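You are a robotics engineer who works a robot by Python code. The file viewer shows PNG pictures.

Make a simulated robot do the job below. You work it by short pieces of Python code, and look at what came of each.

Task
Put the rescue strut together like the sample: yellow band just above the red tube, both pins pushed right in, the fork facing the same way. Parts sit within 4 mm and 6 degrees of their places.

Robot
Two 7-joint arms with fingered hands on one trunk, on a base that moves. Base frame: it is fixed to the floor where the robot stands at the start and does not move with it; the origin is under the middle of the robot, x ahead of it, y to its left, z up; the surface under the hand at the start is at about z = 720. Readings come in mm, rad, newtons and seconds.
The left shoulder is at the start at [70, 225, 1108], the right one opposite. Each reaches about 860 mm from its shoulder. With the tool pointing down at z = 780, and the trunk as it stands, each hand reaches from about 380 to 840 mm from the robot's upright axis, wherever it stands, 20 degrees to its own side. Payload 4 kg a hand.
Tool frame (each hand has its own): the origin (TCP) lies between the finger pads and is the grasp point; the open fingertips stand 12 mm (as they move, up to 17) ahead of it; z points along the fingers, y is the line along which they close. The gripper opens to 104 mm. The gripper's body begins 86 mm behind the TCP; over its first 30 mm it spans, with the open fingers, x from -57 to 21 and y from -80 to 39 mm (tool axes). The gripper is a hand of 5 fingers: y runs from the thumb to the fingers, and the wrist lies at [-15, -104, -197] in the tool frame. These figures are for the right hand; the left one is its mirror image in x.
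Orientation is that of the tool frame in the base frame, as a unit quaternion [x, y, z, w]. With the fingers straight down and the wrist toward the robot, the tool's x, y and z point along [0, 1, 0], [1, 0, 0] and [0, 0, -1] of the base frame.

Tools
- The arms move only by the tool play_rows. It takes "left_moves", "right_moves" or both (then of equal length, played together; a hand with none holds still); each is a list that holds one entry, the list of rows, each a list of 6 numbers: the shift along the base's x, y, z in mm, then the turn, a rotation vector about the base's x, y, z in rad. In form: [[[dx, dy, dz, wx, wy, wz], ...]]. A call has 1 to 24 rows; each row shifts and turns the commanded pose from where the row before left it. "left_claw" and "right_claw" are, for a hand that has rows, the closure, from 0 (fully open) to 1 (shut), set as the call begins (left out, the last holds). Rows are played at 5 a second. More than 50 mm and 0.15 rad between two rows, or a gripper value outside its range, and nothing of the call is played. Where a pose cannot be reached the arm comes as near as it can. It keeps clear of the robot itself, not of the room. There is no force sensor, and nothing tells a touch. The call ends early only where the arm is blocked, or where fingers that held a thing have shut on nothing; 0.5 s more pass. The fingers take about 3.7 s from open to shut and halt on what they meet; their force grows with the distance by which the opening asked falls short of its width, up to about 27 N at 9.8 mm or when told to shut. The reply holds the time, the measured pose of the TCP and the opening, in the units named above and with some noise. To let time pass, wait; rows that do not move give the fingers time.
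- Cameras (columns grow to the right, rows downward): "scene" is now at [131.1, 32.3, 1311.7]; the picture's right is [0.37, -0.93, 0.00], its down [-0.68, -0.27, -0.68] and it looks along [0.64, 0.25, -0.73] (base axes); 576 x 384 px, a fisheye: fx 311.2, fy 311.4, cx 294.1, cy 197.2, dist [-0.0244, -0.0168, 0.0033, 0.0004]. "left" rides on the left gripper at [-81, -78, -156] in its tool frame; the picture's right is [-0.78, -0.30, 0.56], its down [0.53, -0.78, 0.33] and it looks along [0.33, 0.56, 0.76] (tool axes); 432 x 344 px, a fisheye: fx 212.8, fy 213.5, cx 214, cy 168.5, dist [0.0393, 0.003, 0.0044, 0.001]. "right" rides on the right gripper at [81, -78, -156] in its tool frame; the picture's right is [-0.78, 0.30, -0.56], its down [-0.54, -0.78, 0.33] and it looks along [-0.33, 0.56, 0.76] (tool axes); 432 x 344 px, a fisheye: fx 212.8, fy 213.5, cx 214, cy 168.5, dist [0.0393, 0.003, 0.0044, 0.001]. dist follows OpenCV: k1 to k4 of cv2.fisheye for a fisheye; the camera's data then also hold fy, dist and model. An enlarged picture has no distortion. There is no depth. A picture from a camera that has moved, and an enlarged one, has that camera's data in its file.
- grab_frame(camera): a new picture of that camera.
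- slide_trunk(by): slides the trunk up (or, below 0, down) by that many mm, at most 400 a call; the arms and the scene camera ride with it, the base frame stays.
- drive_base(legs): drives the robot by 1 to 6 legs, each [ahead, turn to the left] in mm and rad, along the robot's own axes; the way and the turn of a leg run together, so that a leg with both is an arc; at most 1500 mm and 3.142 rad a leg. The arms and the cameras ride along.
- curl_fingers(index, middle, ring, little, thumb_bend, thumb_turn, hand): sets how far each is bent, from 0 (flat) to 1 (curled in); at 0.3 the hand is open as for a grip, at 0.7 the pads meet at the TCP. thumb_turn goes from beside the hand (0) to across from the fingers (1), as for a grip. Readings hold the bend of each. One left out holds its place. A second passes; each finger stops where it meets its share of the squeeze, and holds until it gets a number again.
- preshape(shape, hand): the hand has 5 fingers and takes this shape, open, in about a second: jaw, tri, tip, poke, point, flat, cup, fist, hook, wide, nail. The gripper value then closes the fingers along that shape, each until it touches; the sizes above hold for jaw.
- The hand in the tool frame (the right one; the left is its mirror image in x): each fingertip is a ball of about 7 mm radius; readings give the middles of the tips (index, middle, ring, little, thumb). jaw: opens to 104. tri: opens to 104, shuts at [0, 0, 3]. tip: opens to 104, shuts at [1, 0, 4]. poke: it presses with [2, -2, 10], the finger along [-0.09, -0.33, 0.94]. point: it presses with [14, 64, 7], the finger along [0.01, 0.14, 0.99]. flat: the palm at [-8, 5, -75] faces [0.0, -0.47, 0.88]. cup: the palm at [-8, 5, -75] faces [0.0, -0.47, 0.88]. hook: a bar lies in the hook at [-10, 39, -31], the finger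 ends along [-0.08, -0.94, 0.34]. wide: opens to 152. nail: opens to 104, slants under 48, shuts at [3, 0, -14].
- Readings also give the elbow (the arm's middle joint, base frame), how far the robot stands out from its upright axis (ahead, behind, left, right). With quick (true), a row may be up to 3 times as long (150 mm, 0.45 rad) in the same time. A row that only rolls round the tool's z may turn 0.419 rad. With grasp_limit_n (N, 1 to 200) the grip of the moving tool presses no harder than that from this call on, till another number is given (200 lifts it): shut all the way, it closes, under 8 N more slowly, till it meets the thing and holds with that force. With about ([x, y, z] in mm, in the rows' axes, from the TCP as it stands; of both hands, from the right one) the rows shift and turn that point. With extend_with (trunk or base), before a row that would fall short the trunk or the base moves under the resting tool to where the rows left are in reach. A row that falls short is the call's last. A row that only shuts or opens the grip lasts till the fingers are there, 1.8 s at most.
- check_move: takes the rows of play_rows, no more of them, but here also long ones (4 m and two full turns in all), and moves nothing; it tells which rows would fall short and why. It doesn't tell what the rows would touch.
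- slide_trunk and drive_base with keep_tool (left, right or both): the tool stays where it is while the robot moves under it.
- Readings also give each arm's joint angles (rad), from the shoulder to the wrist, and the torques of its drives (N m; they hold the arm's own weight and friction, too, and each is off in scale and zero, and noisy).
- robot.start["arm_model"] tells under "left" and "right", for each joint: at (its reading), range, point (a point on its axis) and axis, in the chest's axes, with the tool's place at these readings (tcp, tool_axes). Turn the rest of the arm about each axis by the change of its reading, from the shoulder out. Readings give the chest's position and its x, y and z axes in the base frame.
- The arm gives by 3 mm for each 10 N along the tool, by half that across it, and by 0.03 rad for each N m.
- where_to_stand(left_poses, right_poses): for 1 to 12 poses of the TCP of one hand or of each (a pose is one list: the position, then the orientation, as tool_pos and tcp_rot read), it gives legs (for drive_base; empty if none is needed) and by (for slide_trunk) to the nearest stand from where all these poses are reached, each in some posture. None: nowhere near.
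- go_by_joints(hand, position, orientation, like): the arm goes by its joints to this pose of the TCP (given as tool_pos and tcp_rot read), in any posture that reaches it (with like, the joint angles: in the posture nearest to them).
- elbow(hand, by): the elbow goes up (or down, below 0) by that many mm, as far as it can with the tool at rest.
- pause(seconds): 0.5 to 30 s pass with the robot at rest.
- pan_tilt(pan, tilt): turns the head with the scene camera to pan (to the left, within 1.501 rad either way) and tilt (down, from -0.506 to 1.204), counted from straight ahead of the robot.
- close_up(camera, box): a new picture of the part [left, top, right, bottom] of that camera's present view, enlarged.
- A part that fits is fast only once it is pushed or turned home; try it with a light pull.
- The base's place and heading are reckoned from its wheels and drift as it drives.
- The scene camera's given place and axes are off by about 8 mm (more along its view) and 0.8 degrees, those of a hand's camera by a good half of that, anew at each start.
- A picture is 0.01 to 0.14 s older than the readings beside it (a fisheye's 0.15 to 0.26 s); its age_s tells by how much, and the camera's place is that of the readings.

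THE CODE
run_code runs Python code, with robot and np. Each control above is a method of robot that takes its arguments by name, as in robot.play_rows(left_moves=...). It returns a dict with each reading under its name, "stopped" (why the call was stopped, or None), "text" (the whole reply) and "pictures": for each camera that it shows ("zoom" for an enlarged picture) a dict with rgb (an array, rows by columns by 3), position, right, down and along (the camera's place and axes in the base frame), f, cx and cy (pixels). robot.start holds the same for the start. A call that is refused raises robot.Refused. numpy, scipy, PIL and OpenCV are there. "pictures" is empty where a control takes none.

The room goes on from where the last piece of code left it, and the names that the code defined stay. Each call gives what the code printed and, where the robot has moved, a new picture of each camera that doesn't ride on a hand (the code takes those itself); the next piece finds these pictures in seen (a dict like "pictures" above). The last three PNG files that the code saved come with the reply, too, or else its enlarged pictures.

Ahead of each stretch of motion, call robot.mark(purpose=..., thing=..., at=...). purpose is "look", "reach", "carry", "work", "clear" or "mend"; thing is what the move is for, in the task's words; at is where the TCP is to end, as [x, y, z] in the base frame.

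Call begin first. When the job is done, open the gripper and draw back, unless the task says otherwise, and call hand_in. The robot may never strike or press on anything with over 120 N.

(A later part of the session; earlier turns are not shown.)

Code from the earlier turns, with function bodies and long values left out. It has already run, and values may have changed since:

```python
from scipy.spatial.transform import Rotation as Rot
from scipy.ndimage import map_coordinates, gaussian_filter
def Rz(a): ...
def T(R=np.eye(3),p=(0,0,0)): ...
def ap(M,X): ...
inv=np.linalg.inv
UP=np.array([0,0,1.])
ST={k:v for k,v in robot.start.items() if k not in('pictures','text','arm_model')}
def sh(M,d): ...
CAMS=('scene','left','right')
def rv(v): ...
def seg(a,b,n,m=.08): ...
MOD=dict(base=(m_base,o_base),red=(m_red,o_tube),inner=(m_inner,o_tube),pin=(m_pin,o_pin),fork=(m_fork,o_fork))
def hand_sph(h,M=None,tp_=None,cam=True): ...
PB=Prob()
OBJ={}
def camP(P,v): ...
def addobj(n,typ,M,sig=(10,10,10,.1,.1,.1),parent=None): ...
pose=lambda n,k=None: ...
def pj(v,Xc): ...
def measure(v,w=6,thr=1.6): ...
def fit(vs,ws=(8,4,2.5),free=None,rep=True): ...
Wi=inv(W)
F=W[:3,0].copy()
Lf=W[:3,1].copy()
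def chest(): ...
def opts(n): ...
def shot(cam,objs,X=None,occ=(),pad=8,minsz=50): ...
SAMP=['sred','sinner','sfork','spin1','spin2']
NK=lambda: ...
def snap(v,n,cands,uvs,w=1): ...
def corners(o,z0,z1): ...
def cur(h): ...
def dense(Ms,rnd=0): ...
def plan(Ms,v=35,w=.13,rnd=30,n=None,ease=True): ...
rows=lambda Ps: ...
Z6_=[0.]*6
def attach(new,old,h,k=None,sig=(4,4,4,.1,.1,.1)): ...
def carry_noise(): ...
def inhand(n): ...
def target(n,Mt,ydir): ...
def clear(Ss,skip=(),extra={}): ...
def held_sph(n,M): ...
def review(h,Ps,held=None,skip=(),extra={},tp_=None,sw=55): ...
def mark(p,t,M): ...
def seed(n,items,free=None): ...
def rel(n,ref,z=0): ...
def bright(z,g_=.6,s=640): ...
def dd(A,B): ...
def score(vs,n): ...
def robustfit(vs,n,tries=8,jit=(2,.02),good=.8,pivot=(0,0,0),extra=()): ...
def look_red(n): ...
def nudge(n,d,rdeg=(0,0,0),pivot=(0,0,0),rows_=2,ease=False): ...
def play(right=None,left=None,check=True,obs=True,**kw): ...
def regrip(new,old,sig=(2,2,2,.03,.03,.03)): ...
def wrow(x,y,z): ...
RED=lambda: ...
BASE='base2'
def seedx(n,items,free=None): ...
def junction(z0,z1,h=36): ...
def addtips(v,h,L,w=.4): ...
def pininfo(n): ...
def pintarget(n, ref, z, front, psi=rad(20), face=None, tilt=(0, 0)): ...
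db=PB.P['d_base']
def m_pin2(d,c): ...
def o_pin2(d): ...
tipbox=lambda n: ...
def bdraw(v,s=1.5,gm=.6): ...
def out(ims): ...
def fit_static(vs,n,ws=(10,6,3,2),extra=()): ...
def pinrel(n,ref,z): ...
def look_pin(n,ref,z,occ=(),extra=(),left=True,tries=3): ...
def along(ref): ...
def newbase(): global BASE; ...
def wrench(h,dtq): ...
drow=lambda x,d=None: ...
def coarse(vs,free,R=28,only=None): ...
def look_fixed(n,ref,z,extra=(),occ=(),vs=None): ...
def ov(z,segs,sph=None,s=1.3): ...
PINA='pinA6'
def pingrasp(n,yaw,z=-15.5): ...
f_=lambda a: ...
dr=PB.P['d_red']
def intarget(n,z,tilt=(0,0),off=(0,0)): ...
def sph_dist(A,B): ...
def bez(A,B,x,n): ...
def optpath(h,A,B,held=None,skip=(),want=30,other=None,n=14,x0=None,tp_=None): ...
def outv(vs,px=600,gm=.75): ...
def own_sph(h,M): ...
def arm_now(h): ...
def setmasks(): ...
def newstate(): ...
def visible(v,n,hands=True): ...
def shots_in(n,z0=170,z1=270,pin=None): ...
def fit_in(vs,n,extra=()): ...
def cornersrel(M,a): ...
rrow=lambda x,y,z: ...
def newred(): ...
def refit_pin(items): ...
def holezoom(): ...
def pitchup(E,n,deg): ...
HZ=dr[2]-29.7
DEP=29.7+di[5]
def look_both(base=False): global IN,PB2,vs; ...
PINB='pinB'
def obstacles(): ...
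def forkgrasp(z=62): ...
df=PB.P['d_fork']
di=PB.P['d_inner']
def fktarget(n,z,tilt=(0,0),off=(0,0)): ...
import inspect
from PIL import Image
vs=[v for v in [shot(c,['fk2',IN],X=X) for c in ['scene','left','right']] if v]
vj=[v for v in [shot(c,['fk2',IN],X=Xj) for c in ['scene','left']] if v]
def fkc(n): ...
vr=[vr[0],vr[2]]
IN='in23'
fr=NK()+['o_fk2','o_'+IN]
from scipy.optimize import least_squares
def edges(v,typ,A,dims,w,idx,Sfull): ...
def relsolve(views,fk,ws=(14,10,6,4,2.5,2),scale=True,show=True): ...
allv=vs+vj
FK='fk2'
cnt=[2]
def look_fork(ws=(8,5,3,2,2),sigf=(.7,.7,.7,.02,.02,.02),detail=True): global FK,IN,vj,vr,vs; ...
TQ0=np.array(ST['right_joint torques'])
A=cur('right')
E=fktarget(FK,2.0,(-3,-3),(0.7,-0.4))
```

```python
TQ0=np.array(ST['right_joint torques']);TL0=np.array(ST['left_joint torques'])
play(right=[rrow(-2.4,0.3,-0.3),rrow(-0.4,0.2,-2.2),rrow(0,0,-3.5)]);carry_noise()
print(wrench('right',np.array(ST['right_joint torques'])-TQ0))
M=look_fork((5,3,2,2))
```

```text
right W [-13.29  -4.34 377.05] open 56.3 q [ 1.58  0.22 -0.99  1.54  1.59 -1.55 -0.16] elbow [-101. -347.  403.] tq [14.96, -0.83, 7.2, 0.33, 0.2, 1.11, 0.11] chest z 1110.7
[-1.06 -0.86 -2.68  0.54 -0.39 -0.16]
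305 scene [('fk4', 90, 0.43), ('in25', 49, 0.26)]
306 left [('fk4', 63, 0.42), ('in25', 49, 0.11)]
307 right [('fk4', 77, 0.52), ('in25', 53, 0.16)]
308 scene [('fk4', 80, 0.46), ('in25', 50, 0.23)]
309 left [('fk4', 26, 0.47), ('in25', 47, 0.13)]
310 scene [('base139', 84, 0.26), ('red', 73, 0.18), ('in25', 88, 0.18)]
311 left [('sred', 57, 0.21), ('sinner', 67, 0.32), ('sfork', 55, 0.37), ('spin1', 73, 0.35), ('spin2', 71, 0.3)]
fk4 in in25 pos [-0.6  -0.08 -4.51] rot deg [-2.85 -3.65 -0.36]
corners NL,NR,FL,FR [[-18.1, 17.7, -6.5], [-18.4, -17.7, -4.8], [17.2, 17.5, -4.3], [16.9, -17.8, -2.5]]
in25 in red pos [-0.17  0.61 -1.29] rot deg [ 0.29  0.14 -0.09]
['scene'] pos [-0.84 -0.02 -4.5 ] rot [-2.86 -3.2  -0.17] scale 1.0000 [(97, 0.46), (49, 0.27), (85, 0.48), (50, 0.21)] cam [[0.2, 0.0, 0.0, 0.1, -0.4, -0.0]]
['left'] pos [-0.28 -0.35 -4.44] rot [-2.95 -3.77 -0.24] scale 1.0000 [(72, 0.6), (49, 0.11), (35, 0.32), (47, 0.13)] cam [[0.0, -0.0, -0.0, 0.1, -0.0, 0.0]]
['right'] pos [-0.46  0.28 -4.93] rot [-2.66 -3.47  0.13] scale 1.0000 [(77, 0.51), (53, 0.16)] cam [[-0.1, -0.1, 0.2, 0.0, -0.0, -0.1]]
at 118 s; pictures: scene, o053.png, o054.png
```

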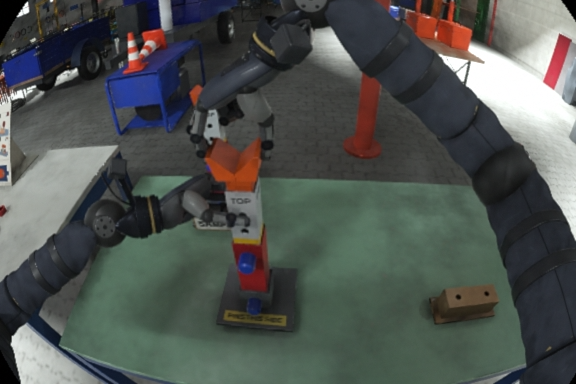

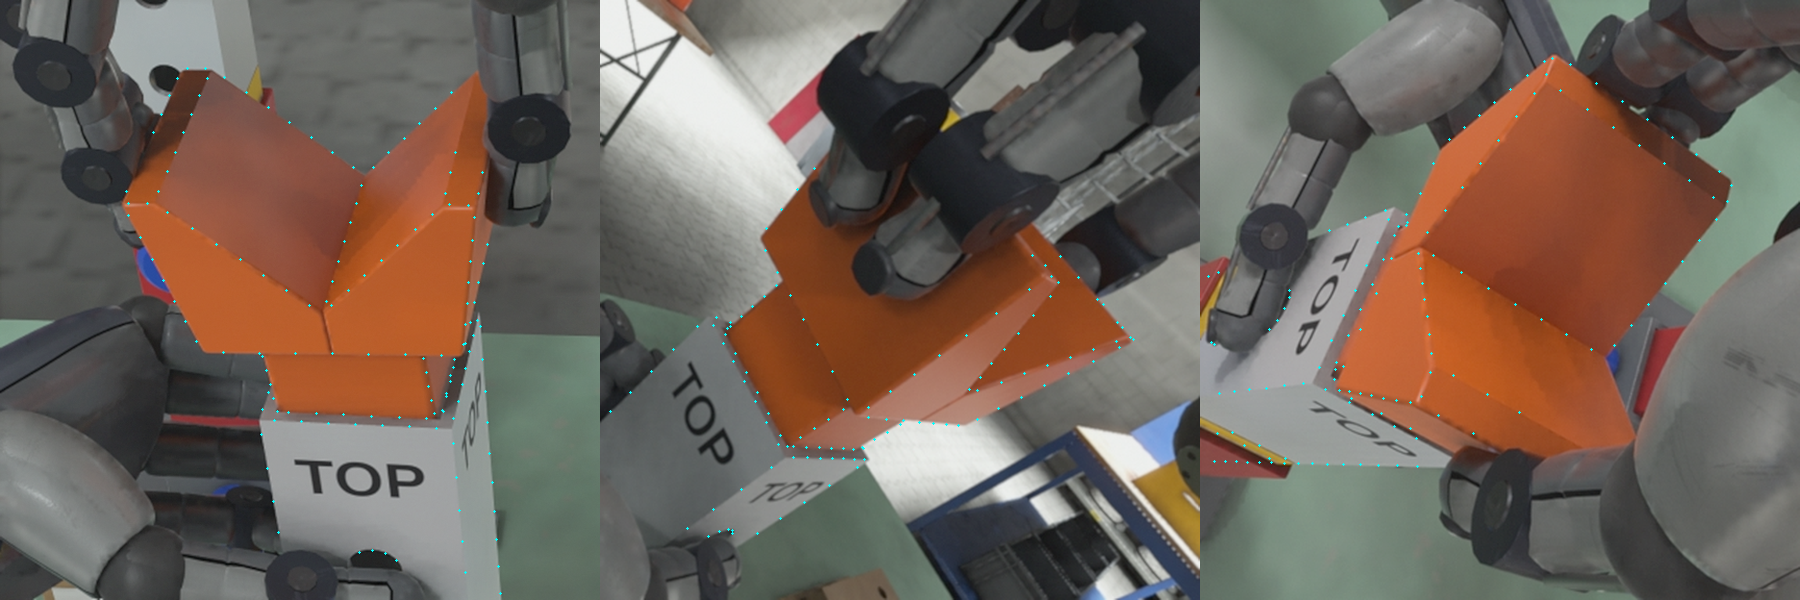

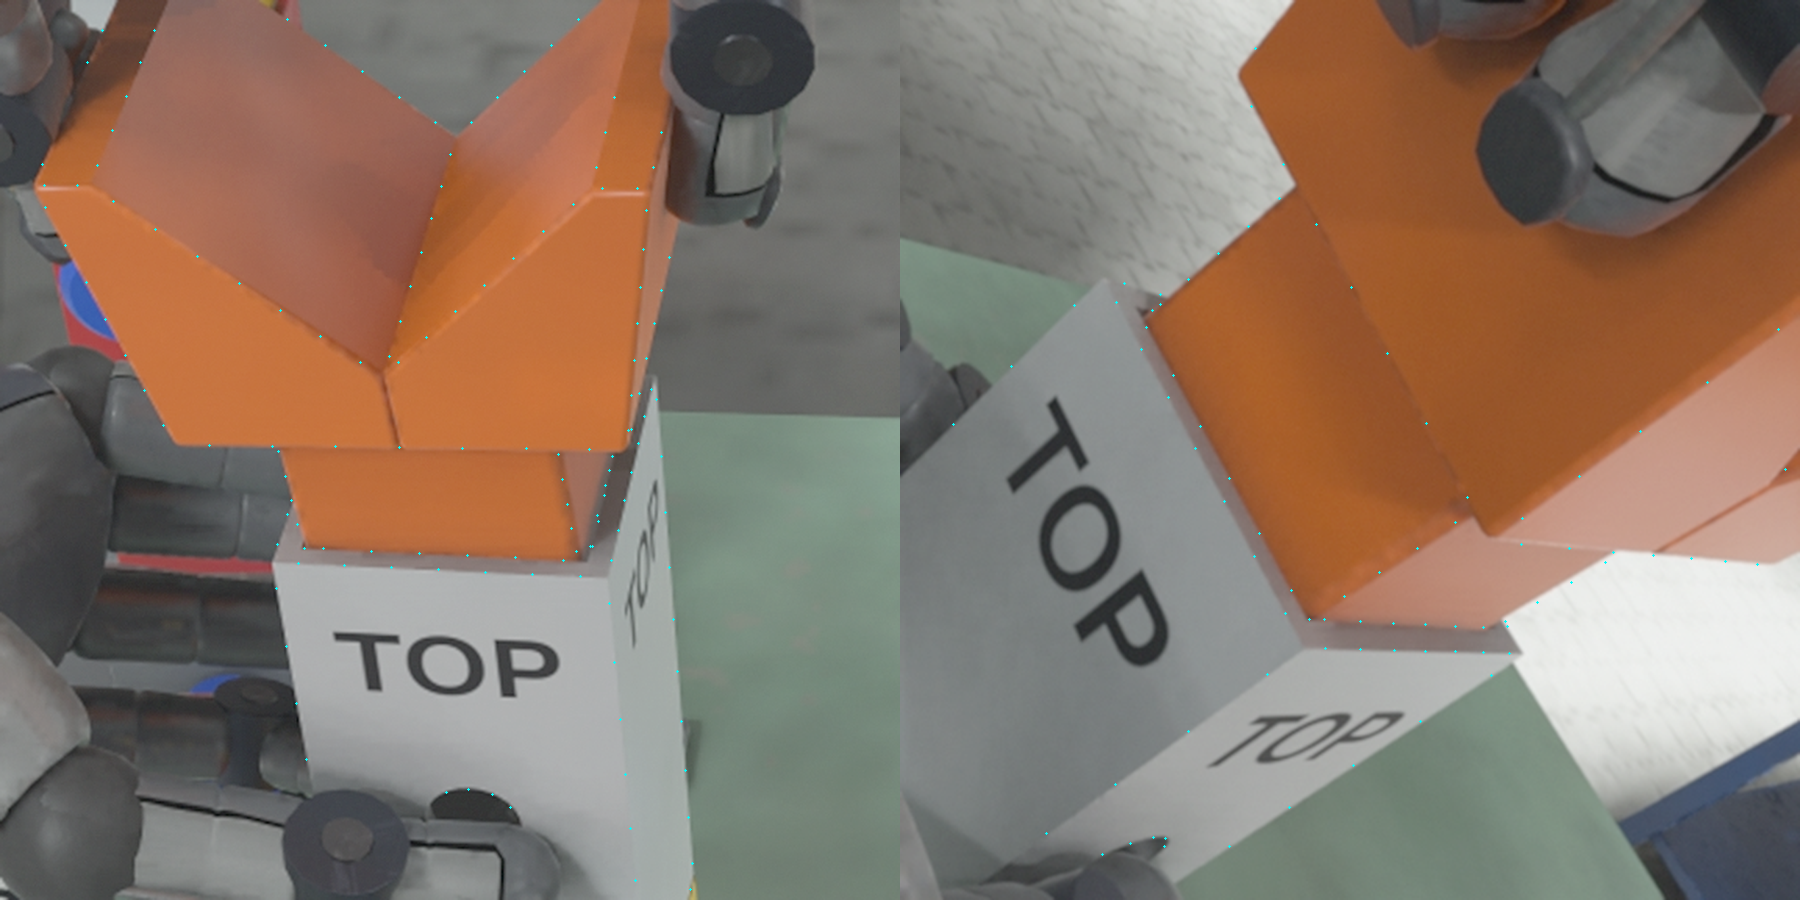

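```python
TQ0=np.array(ST['right_joint torques']);TL0=np.array(ST['left_joint torques'])
A=cur('right');E1=fktarget(FK,-11,(0,0),(0,0));E2=fktarget(FK,-df[6]-1.0,(0,0),(0,0))
rw=rows(plan([A,E1],n=2,ease=False))+rows(plan([E1,fktarget(FK,-27)],n=2,ease=False))+rows(plan([fktarget(FK,-27),E2],n=1,ease=False))
print(np.round(rw,3))
play(right=rw);carry_noise()
print(wrench('right',np.array(ST['right_joint torques'])-TQ0),wrench('left',np.array(ST['left_joint torques'])-TL0))
M=look_fork((5,3,2,2))
```

```text
[[-2.51  0.66 -3.17 -0.01 -0.04  0.  ]
 [-2.51  0.66 -3.17 -0.01 -0.04  0.  ]
 [ 0.01 -0.04 -8.    0.    0.    0.  ]
 [ 0.01 -0.04 -8.    0.    0.    0.  ]
 [ 0.   -0.02 -3.63  0.    0.    0.  ]]
right W [-10.48  -7.71 352.45] open 56.8 q [ 1.5   0.25 -0.97  1.55  1.6  -1.51 -0.2 ] elbow [-104. -357.  382.] tq [14.13, -0.36, 6.41, 1.02, 0.24, 1.0, 0.09] chest z 1110.7
[-3.43 -2.31 -3.62  0.72 -0.62 -0.33] [-1.83  2.08  0.02 -0.46 -0.24 -0.05]
312 scene [('fk5', 84, 0.39), ('in26', 22, 0.26)]
313 left [('fk5', 47, 0.59), ('in26', 19, 0.26)]
314 right [('fk5', 78, 0.51), ('in26', 37, 0.32)]
315 scene [('fk5', 82, 0.45), ('in26', 24, 0.28)]
316 left [('fk5', 37, 0.68), ('in26', 17, 0.24)]
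317 scene [('base139', 84, 0.21), ('red', 71, 0.24), ('in26', 68, 0.37)]
318 left [('sred', 57, 0.22), ('sinner', 66, 0.35), ('sfork', 58, 0.4), ('spin1', 73, 0.37), ('spin2', 72, 0.33)]
fk5 in in26 pos [ -0.05  -0.38 -27.94] rot deg [-0.2   0.02  0.73]
corners NL,NR,FL,FR [[-18.0, 17.1, -28.0], [-17.5, -18.3, -27.9], [17.4, 17.5, -28.0], [17.9, -17.9, -27.9]]
in26 in red pos [ 0.75  0.73 -1.93] rot deg [ 0.43 -0.1  -0.13]
['scene'] pos [ -0.03  -0.21 -26.46] rot [ 0.37 -1.53  0.76] scale 1.0000 [(84, 0.43), (23, 0.11), (83, 0.48), (23, 0.12)] cam [[0.8, 0.2, -1.5, -0.4, 1.6, 0.1]]
['left'] pos [  0.26  -0.67 -28.08] rot [-1.23 -0.88  0.71] scale 1.0000 [(59, 0.61), (19, 0.08), (46, 0.57), (17, 0.03)] cam [[0.0, 0.2, 0.6, 0.7, 0.4, 0.0]]
['right'] pos [ -0.09  -0.3  -28.99] rot [ 0.17 -0.02  0.68] scale 1.0000 [(78, 0.55), (36, 0.15)] cam [[0.2, 0.4, 0.4, -0.4, 0.2, 0.2]]
at 119 s; pictures: scene, o055.png, o056.png
```

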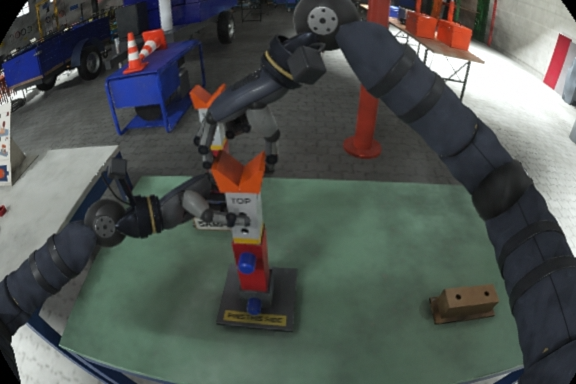

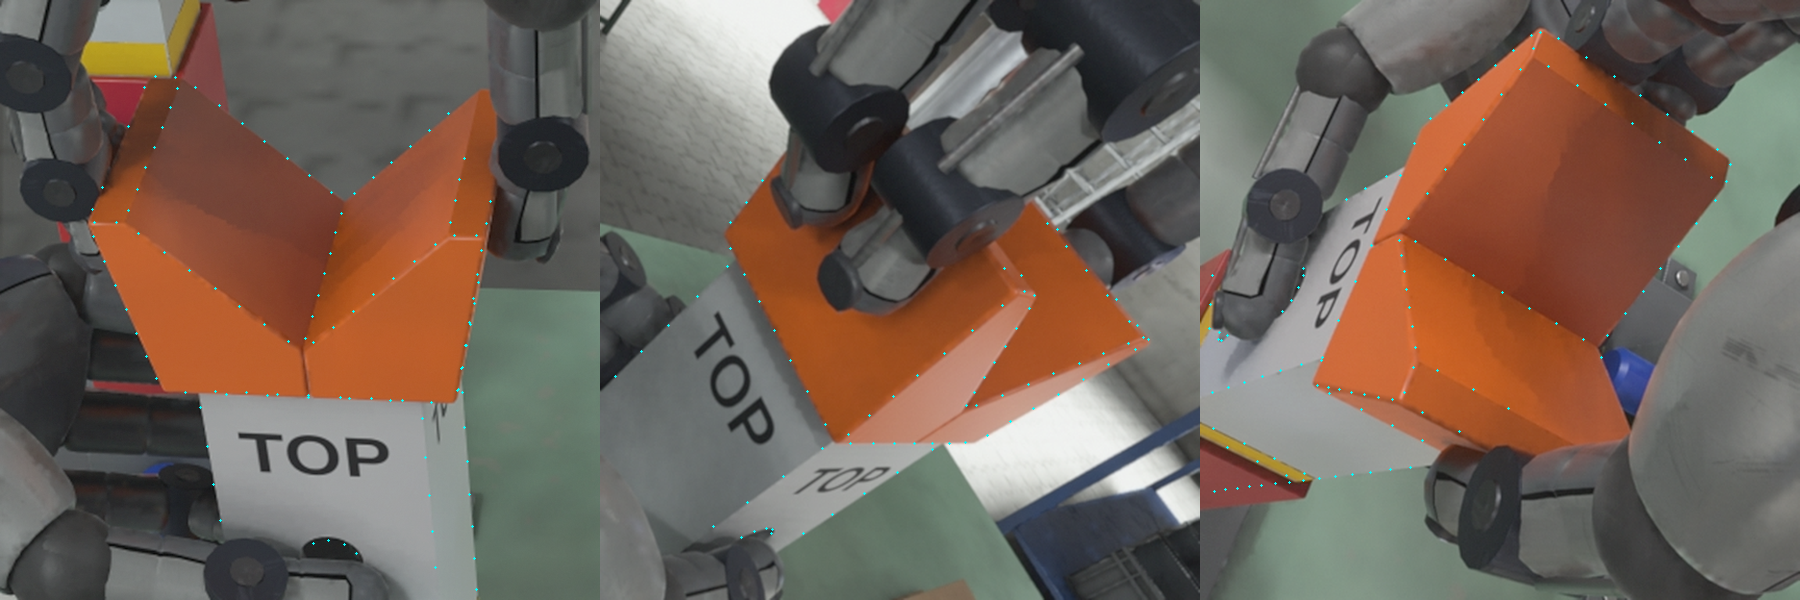

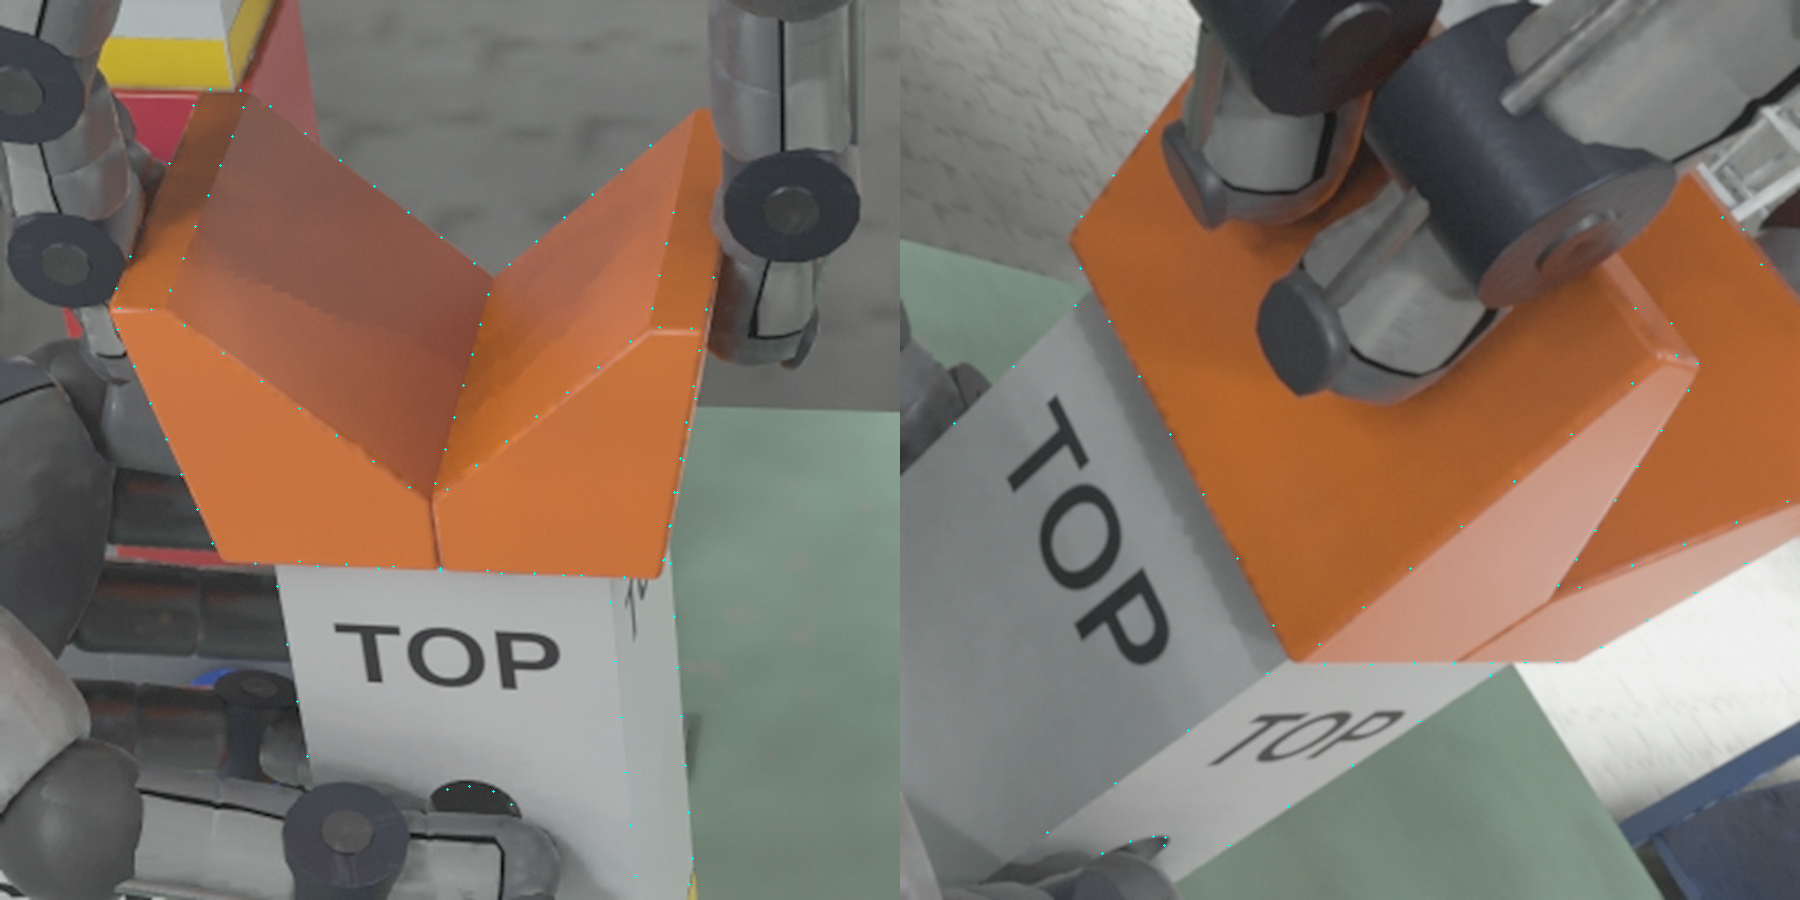

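```python
def zz(c,box): return robot.close_up(camera=c,box=box)['pictures']['zoom']['rgb']
BXL=[185,110,325,250]
before=zz('left',BXL)
TQ1=np.array(ST['right_joint torques']);TL1=np.array(ST['left_joint torques'])
mark('work','fork',sh(cur('right'),-3.5*UP))
play(right=[rrow(0.3,0.2,-2),rrow(0.2,0.1,-2)]);carry_noise()
print(wrench('right',np.array(ST['right_joint torques'])-TQ1),wrench('right',np.array(ST['right_joint torques'])-TQ0),wrench('left',np.array(ST['left_joint torques'])-TL1))
after=zz('left',BXL)
M=look_fork((3,2,2),detail=False)
Image.fromarray(np.hstack([before,after,np.clip(128+2*(after.astype(int)-before),0,255).astype(np.uint8)])).resize((1800,600),Image.BICUBIC).save('cmp.png')
```

```text
right W [ -9.8   -7.13 354.05] open 56.9 q [ 1.49  0.25 -0.97  1.55  1.6  -1.5  -0.2 ] elbow [-103. -359.  380.] tq [11.3, -0.06, 3.56, 0.78, -0.17, 0.34, -0.06] chest z 1110.8
[ 0.42  0.19 -7.36 -0.   -0.14 -0.01] [ -3.03  -2.12 -10.96   0.72  -0.76  -0.35] [-0.9   0.64  2.26  0.06  0.08 -0.34]
319 scene [('fk6', 85, 0.44), ('in27', 20, 0.17)]
320 left [('fk6', 46, 0.55), ('in27', 19, 0.28)]
321 right [('fk6', 76, 0.54), ('in27', 36, 0.21)]
322 scene [('fk6', 85, 0.37), ('in27', 21, 0.19)]
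323 left [('fk6', 39, 0.63), ('in27', 17, 0.19)]
324 scene [('base139', 84, 0.28), ('red', 77, 0.26), ('in27', 61, 0.29)]
325 left [('sred', 56, 0.2), ('sinner', 66, 0.34), ('sfork', 57, 0.4), ('spin1', 72, 0.28), ('spin2', 69, 0.26)]
fk6 in in27 pos [ -0.26  -0.17 -29.54] rot deg [0.05 0.43 0.91]
corners NL,NR,FL,FR [[-18.2, 17.2, -29.4], [-17.7, -18.2, -29.4], [17.2, 17.8, -29.7], [17.7, -17.6, -29.7]]
in27 in red pos [ 0.07  0.67 -1.99] rot deg [ 0.42  0.08 -0.11]
at 120 s; pictures: scene, o057.png, o058.png, cmp.png
```

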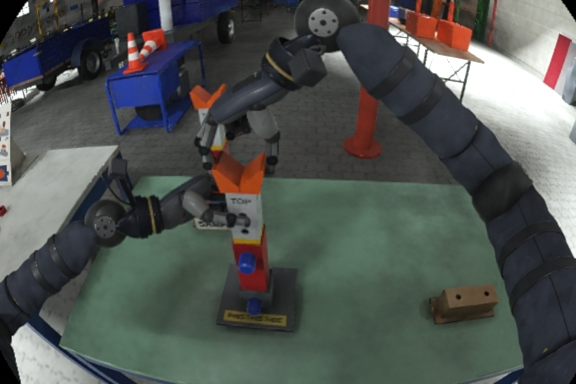

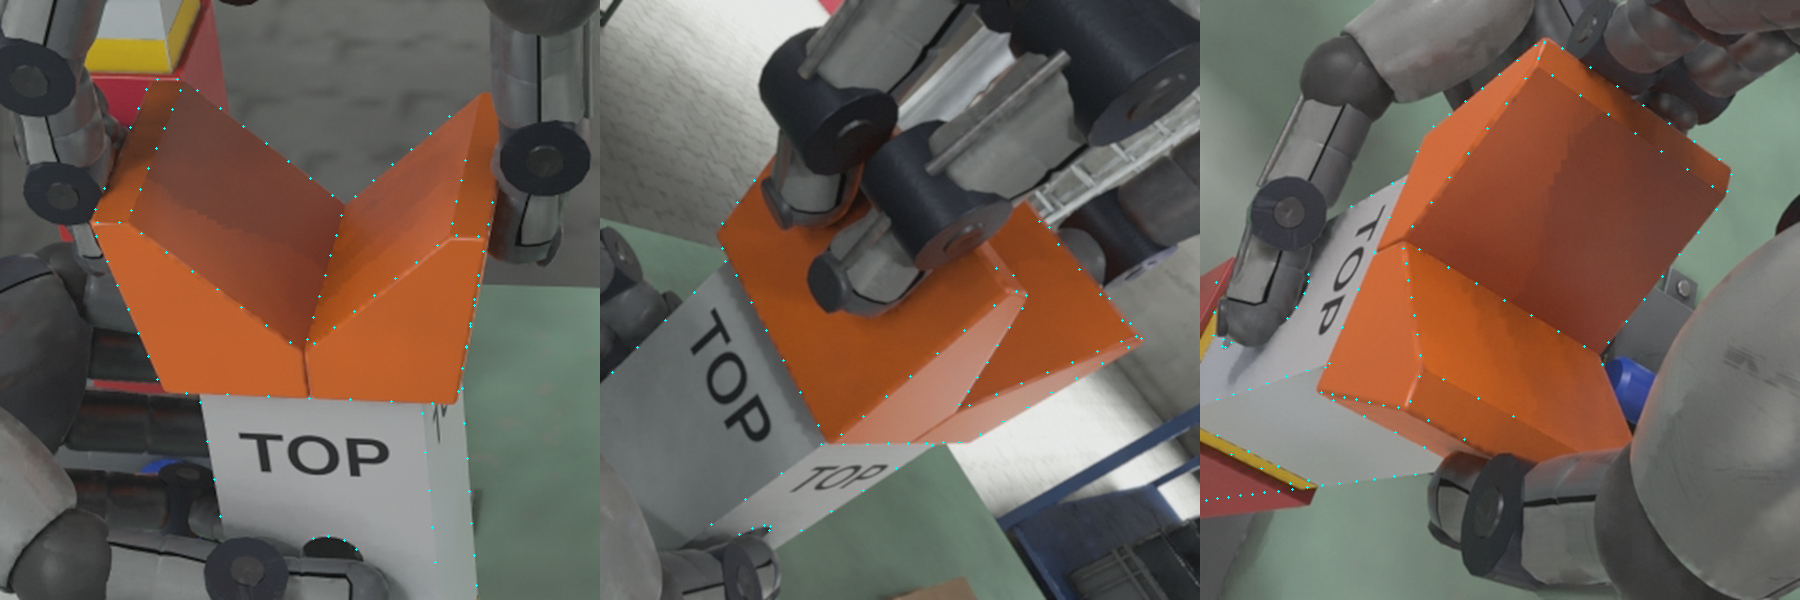

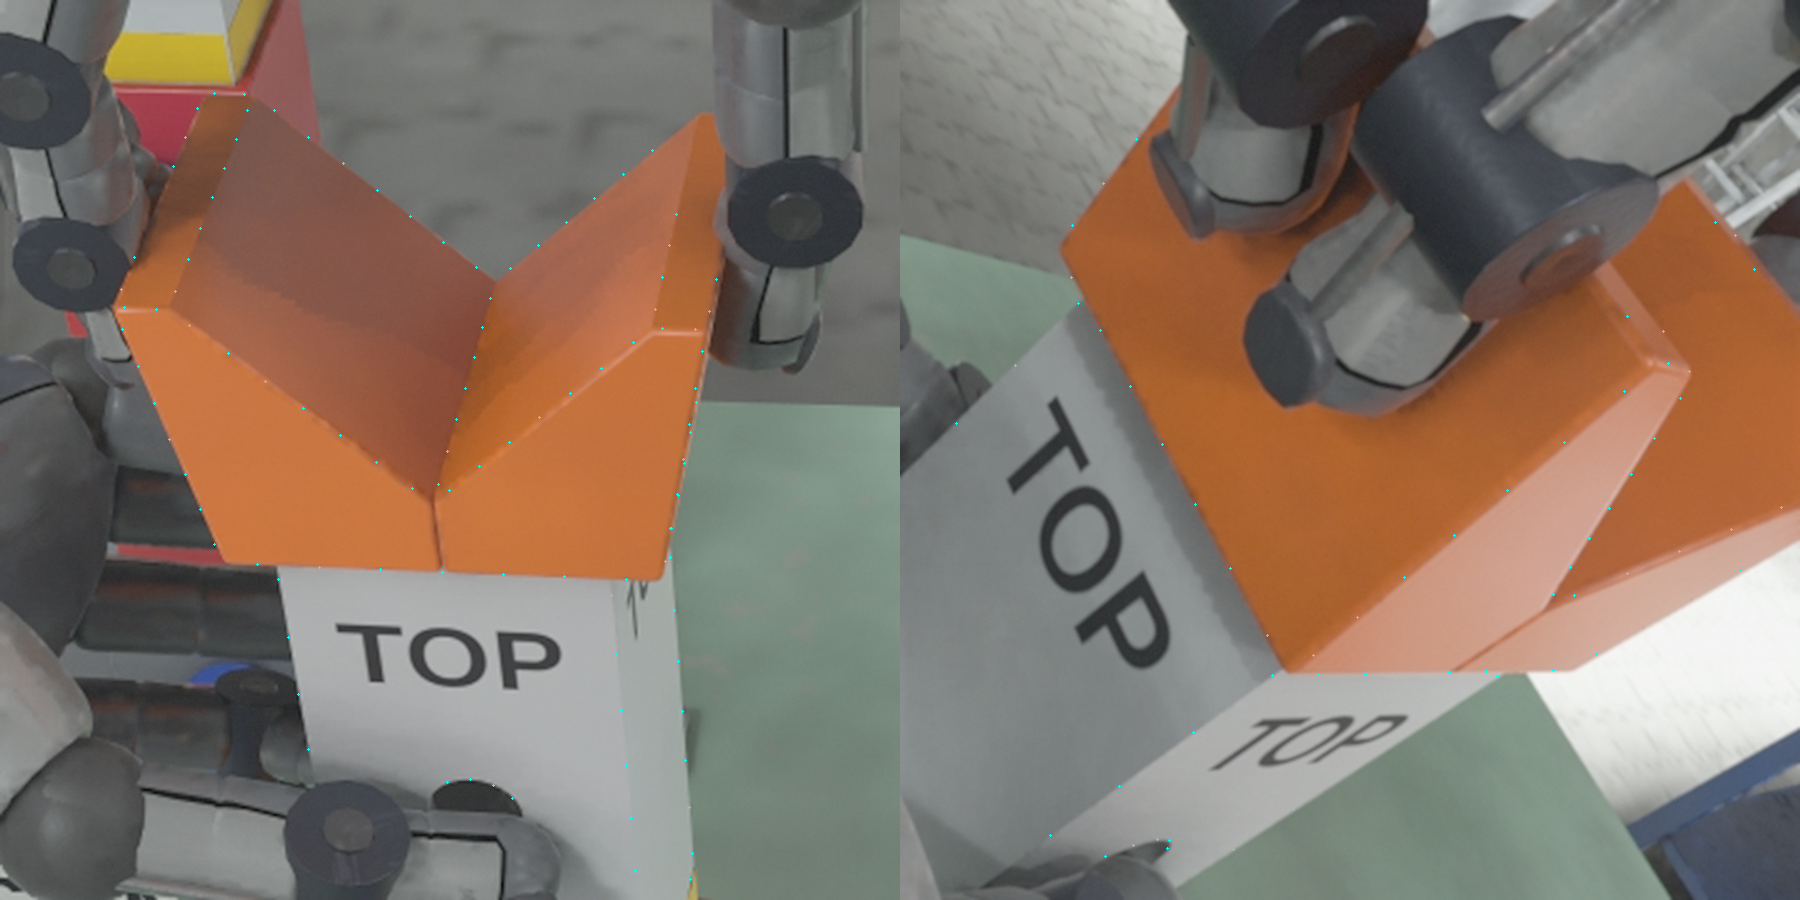

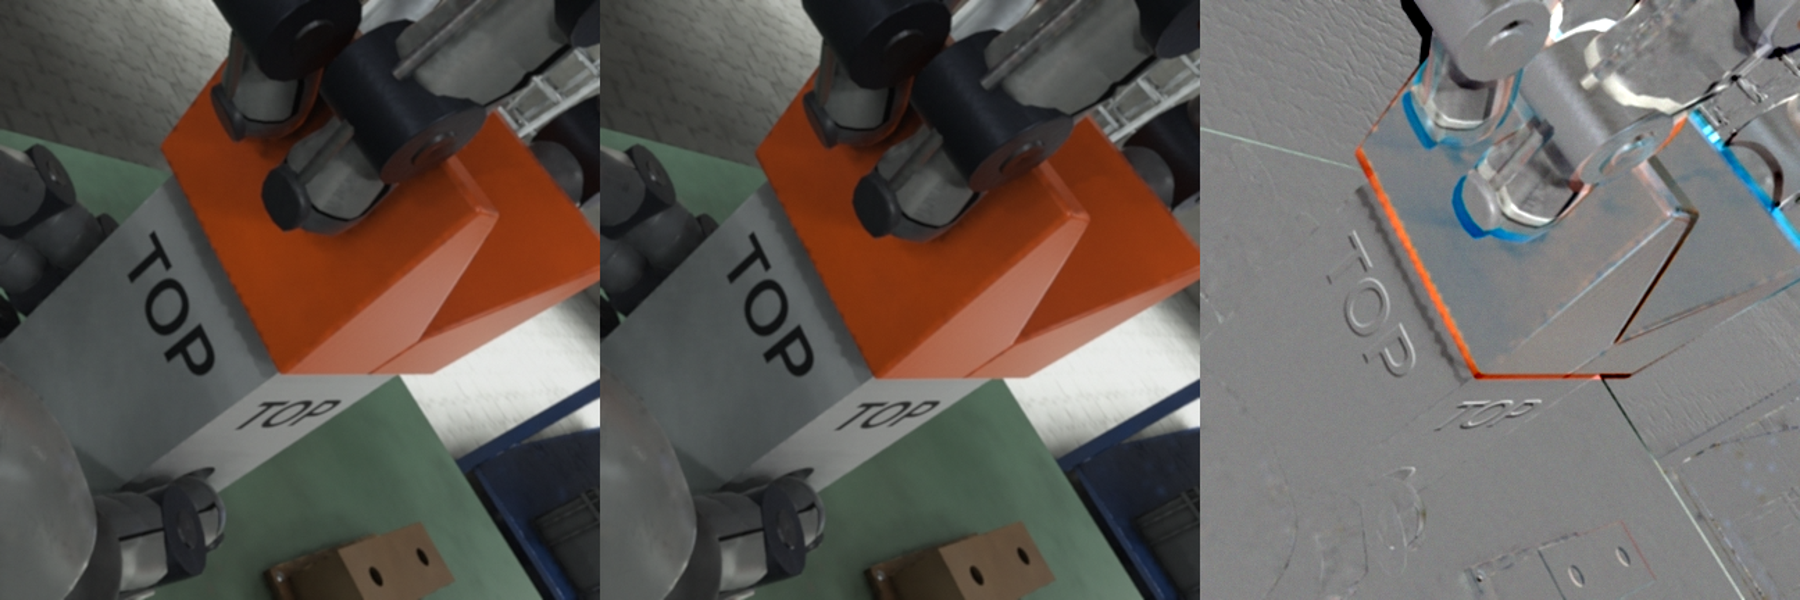

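```python
addobj('inF','inner',inv(pose('red'))@pose(IN),(1,1,1.5,.015,.015,.015),'red')
addobj('fkF','fork',inv(pose(IN))@pose(FK),(1,1,1.5,.02,.02,.02),'inF')
pc=[0]
def check_pins():
    global PINA,PINB
    pc[0]+=1
    a,b='pinAc%d'%pc[0],'pinBc%d'%pc[0];regrip(a,PINA,(3,1,1,.02,.02,.02));regrip(b,PINB,(3,1,1,.02,.02,.02));PINA,PINB=a,b
    vv=[]
    for n in (PINA,PINB):
        for c in CAMS:
            v=shot(c,[n,BASE,'red'],ap(pose(n),corners(36,-30,10)),occ=['inF','fkF']+[m for m in (PINA,PINB) if m!=n])
            if v: vv.append(v)
    return vv
vv=check_pins()
fr=['o_'+PINA,'o_'+PINB]+NK()
fit(vv,(4,3,2,2),free=fr)
pinrel(PINA,BASE,db[3]);pinrel(PINB,'red',HZ)
outv(vv[:3]);outv(vv[3:])
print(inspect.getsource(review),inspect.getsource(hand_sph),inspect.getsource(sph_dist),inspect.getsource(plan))
print(ST['left_fingertips'],ST['right_fingertips']);print((Wi@cur('left')).round(2),(Wi@cur('right')).round(2))
```

```text
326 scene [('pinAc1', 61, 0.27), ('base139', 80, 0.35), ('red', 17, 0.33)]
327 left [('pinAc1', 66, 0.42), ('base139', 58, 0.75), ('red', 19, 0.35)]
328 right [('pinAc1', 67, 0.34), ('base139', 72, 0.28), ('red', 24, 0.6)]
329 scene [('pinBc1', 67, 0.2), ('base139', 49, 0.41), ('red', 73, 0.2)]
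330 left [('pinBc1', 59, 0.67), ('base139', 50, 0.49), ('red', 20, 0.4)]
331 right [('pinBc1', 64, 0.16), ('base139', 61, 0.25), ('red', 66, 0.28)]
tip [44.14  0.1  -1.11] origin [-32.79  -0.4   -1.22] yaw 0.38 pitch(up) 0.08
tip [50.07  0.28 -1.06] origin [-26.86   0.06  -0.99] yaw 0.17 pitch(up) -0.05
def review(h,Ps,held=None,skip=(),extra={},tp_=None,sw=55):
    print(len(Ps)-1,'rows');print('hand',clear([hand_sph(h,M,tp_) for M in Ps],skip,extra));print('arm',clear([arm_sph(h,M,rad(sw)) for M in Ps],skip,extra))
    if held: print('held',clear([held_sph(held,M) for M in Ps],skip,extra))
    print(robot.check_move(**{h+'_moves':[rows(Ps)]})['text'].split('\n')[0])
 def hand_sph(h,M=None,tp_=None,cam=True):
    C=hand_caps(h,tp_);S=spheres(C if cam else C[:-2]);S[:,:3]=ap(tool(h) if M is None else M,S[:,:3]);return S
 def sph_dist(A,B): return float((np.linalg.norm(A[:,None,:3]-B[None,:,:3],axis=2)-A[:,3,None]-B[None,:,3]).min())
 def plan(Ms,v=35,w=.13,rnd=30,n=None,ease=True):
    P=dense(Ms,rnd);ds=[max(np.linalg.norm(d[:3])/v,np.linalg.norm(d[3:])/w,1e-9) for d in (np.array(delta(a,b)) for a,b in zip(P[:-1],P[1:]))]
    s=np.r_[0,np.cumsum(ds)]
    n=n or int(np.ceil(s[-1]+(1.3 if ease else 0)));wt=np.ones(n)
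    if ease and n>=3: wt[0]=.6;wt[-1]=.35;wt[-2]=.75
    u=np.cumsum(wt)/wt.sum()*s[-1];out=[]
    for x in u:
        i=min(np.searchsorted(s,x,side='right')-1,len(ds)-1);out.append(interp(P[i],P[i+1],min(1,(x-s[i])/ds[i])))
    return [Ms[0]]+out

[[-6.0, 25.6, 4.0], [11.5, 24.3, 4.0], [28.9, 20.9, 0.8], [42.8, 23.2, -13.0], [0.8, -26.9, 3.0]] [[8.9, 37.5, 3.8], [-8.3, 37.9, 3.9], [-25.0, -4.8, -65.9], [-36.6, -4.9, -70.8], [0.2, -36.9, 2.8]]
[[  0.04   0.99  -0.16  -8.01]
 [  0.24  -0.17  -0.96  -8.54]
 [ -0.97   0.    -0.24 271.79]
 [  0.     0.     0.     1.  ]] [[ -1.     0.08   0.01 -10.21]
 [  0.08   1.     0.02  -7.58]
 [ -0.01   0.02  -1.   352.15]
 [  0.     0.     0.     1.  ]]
at 120 s; pictures: o059.png, o060.png
```

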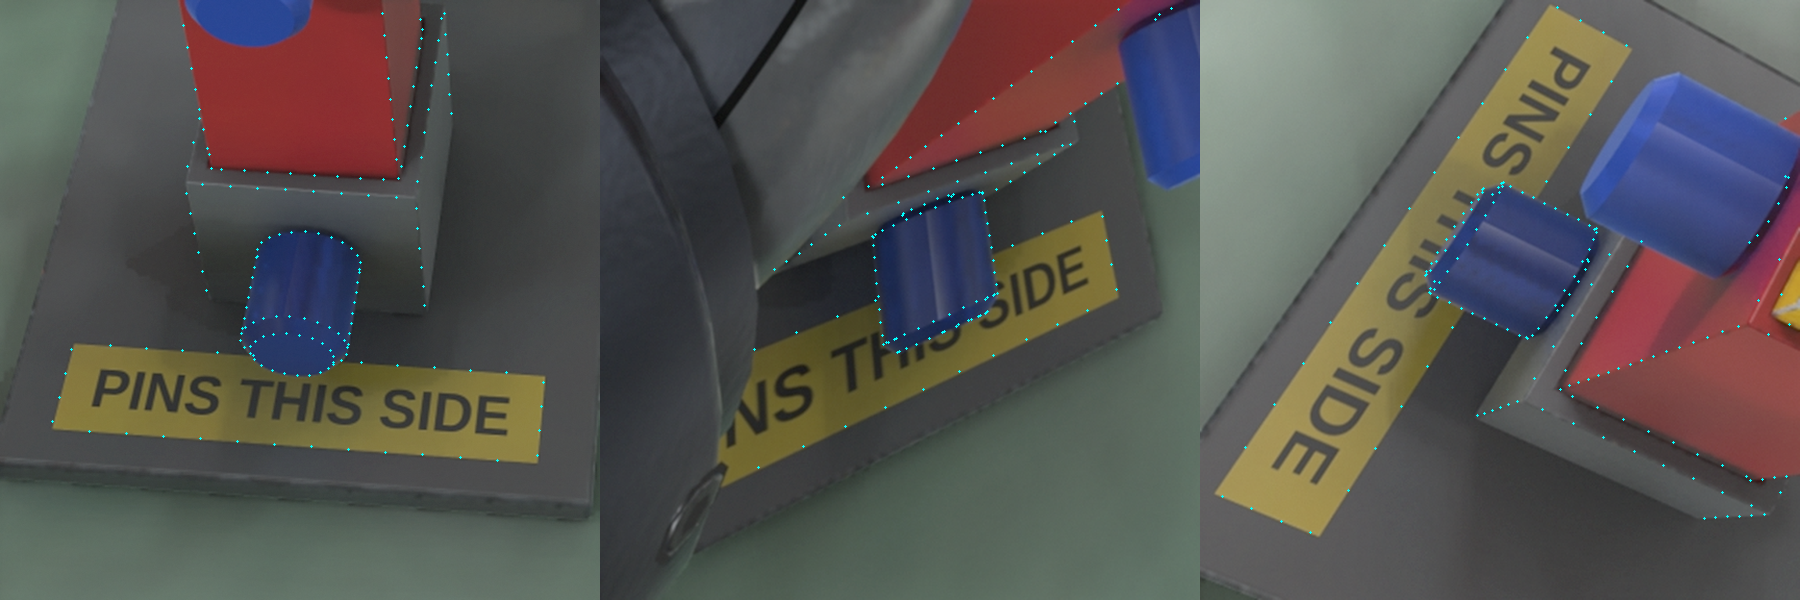

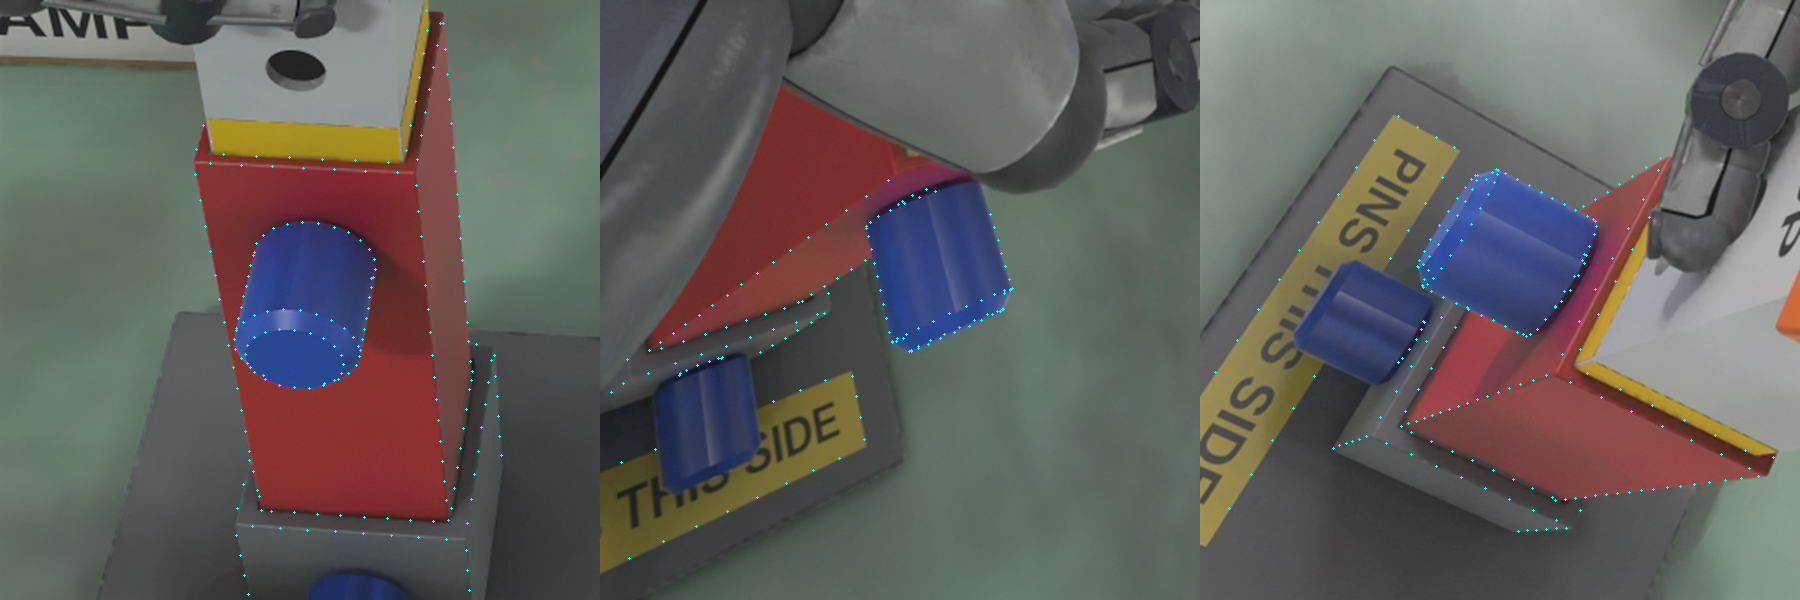

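```python
def boxd(S,M,lo,hi):
    p=ap(inv(M),S[:,:3]);q=np.maximum(np.maximum(np.array(lo)-p,p-np.array(hi)),0);return round(float((np.linalg.norm(q,axis=1)-S[:,3]).min()),1)
def strutd(S): return dict(grey=boxd(S,pose('inF'),[-21.6,-21.6,0],[21.6,21.6,221]),red=boxd(S,pose('red'),[-26.5,-26.5,0],[26.5,26.5,dr[2]]),fork=boxd(S,pose('fkF'),[-35.6,-24,29.6],[35.6,24,69.3]),pinB=boxd(S,pose(PINB),[-13,-13,-28],[13,13,78]))
TLo=np.array([[-6,59,3],[11,59,4],[28,60,0],[43,57,-19],[0,-60,2]],float)
TRo=np.array(ST['right_fingertips'],float);TRo[[0,1,4]]=[[6,59,3],[-11,59,4],[0,-60,2]]
AR=sh(cur('right'),2*UP);AL=cur('left')
ER=sh(AR,60*UP-150*Lf-30*F);EL=sh(AL,125*Lf+0*F+5*UP)
PRr=plan([AR,sh(AR,65*UP),ER],v=32,rnd=25);PLl=plan([AL,sh(AL,60*Lf+6*F),EL],v=30,rnd=25)
print(len(PRr)-1,len(PLl)-1)
for M_ in PRr: print('R',(Wi@M_)[:3,3].round(),strutd(hand_sph('right',M_,TRo)),round(sph_dist(hand_sph('right',M_,TRo),hand_sph('left',AL,TLo))))
for M_ in PLl: print('L',(Wi@M_)[:3,3].round(),strutd(hand_sph('left',M_,TLo)))
review('right',PRr,tp_=TRo);review('left',PLl,tp_=TLo)
print(ap(Wi,ST['left_elbow']).round(),ST['left_joint angles'],[j['range'] for j in robot.start['arm_model']['left']['joints']] if 'joints' in robot.start['arm_model']['left'] else None)
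```

```text
8 6
R [-10.  -8. 354.] {'grey': 38.6, 'red': 133.5, 'fork': 9.5, 'pinB': 151.8} 36
R [-10.  -8. 373.] {'grey': 52.0, 'red': 151.7, 'fork': 16.3, 'pinB': 169.7} 53
R [-10.  -9. 404.] {'grey': 78.1, 'red': 182.1, 'fork': 36.5, 'pinB': 199.2} 77
R [-15. -33. 418.] {'grey': 85.8, 'red': 194.4, 'fork': 45.6, 'pinB': 209.4} 98
R [-21. -63. 417.] {'grey': 84.3, 'red': 193.4, 'fork': 44.8, 'pinB': 207.1} 116
R [-27. -94. 416.] {'grey': 83.8, 'red': 192.4, 'fork': 44.0, 'pinB': 209.2} 128
R [ -34. -124.  415.] {'grey': 90.4, 'red': 194.4, 'fork': 48.4, 'pinB': 215.6} 142
R [ -38. -147.  415.] {'grey': 101.0, 'red': 198.9, 'fork': 61.0, 'pinB': 223.0} 151
R [ -40. -158.  414.] {'grey': 107.2, 'red': 201.8, 'fork': 68.5, 'pinB': 227.0} 157
L [ -8.  -9. 272.] {'grey': 14.6, 'red': 32.9, 'fork': 25.3, 'pinB': 31.0}
L [ -6.   7. 272.] {'grey': 20.1, 'red': 34.4, 'fork': 33.0, 'pinB': 39.0}
L [ -4.  34. 272.] {'grey': 32.5, 'red': 42.3, 'fork': 46.3, 'pinB': 49.8}
L [ -3.  61. 273.] {'grey': 44.2, 'red': 55.0, 'fork': 53.8, 'pinB': 69.0}
L [ -5.  87. 275.] {'grey': 62.9, 'red': 73.9, 'fork': 64.4, 'pinB': 91.7}
L [ -7. 107. 276.] {'grey': 79.6, 'red': 90.0, 'fork': 76.9, 'pinB': 109.9}
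L [ -8. 116. 277.] {'grey': 87.8, 'red': 97.6, 'fork': 83.7, 'pinB': 118.6}
8 rows
hand {'in': [38, 52, 78, 86, 84, 84, 90, 101, 107]}
arm {}
every row is in reach
6 rows
hand {'red': [34, 36, 43, 56, 75, 91, 99], 'in': [14, 19, 32, 44, 63, 79, 87]}
arm {}
every row is in reach
[-289.  420.  263.] [0.785, 0.984, -0.895, 2.039, 1.744, -0.419, 0.869] None
at 120 s; pictures: scene
```

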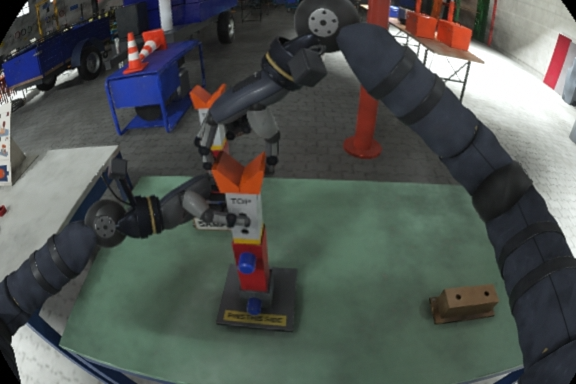

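```python
mark('clear','fork',ER)
r=play(right=[rrow(0,0,2),Z6_],right_claw=0.0)
print(r['stopped'],ST['right_opening'],ST['right_fingertips'])
```

```text
right W [ -9.79  -6.59 348.95] open 76.8 q [ 1.49  0.25 -0.97  1.55  1.59 -1.5  -0.2 ] elbow [-105. -358.  379.] tq [15.13, -1.48, 6.19, 0.84, 0.38, 0.77, 0.12] chest z 1110.6
None 76.8 [[9.2, 45.9, 4.1], [-9.6, 46.5, 3.6], [-24.8, -5.8, -65.4], [-37.6, -6.6, -69.9], [-0.2, -46.5, 2.9]]
at 121 s; pictures: scene
```

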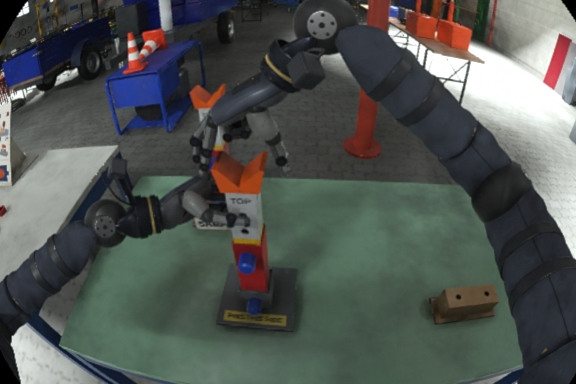

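```python
g=robot.grab_frame(camera='scene');print(g.get('right_opening'),g.get('right_fingertips'))
AR=cur('right');PRr=plan([AR,sh(AR,70*UP),ER],n=12,rnd=25)
mark('clear','rescue strut',ER)
r=play(right=rows(PRr),left=[Z6_]*6+rows(PLl),right_claw=0.0,left_claw=0.0)
print(r['stopped'],ST['right_opening'],ST['left_opening'])
for c in ['left','right']:
    p=robot.grab_frame(camera=c)['pictures'][c]
    Image.fromarray(p['rgb']).resize((p['rgb'].shape[1]*2,p['rgb'].shape[0]*2),Image.LANCZOS).save(f'now_{c}.png')
```

```text
None None
left W [ -8.15 114.44 277.75] open 101.9 q [ 0.49  1.16 -0.49  1.9   2.29 -0.68  0.35] elbow [-359.  454.  274.] tq [10.56, 7.93, 6.75, 2.85, 0.52, 0.55, -0.14] chest z 1107.4
right W [ -40.56 -158.26  415.95] open 103.5 q [ 1.53  0.57 -0.77  1.71  1.84 -1.71 -0.24] elbow [-145. -459.  394.] tq [13.36, -1.25, 5.14, -0.23, 0.34, 0.76, 0.2] chest z 1107.4
None 103.5 101.9
at 124 s; pictures: scene, now_left.png, now_right.png
```

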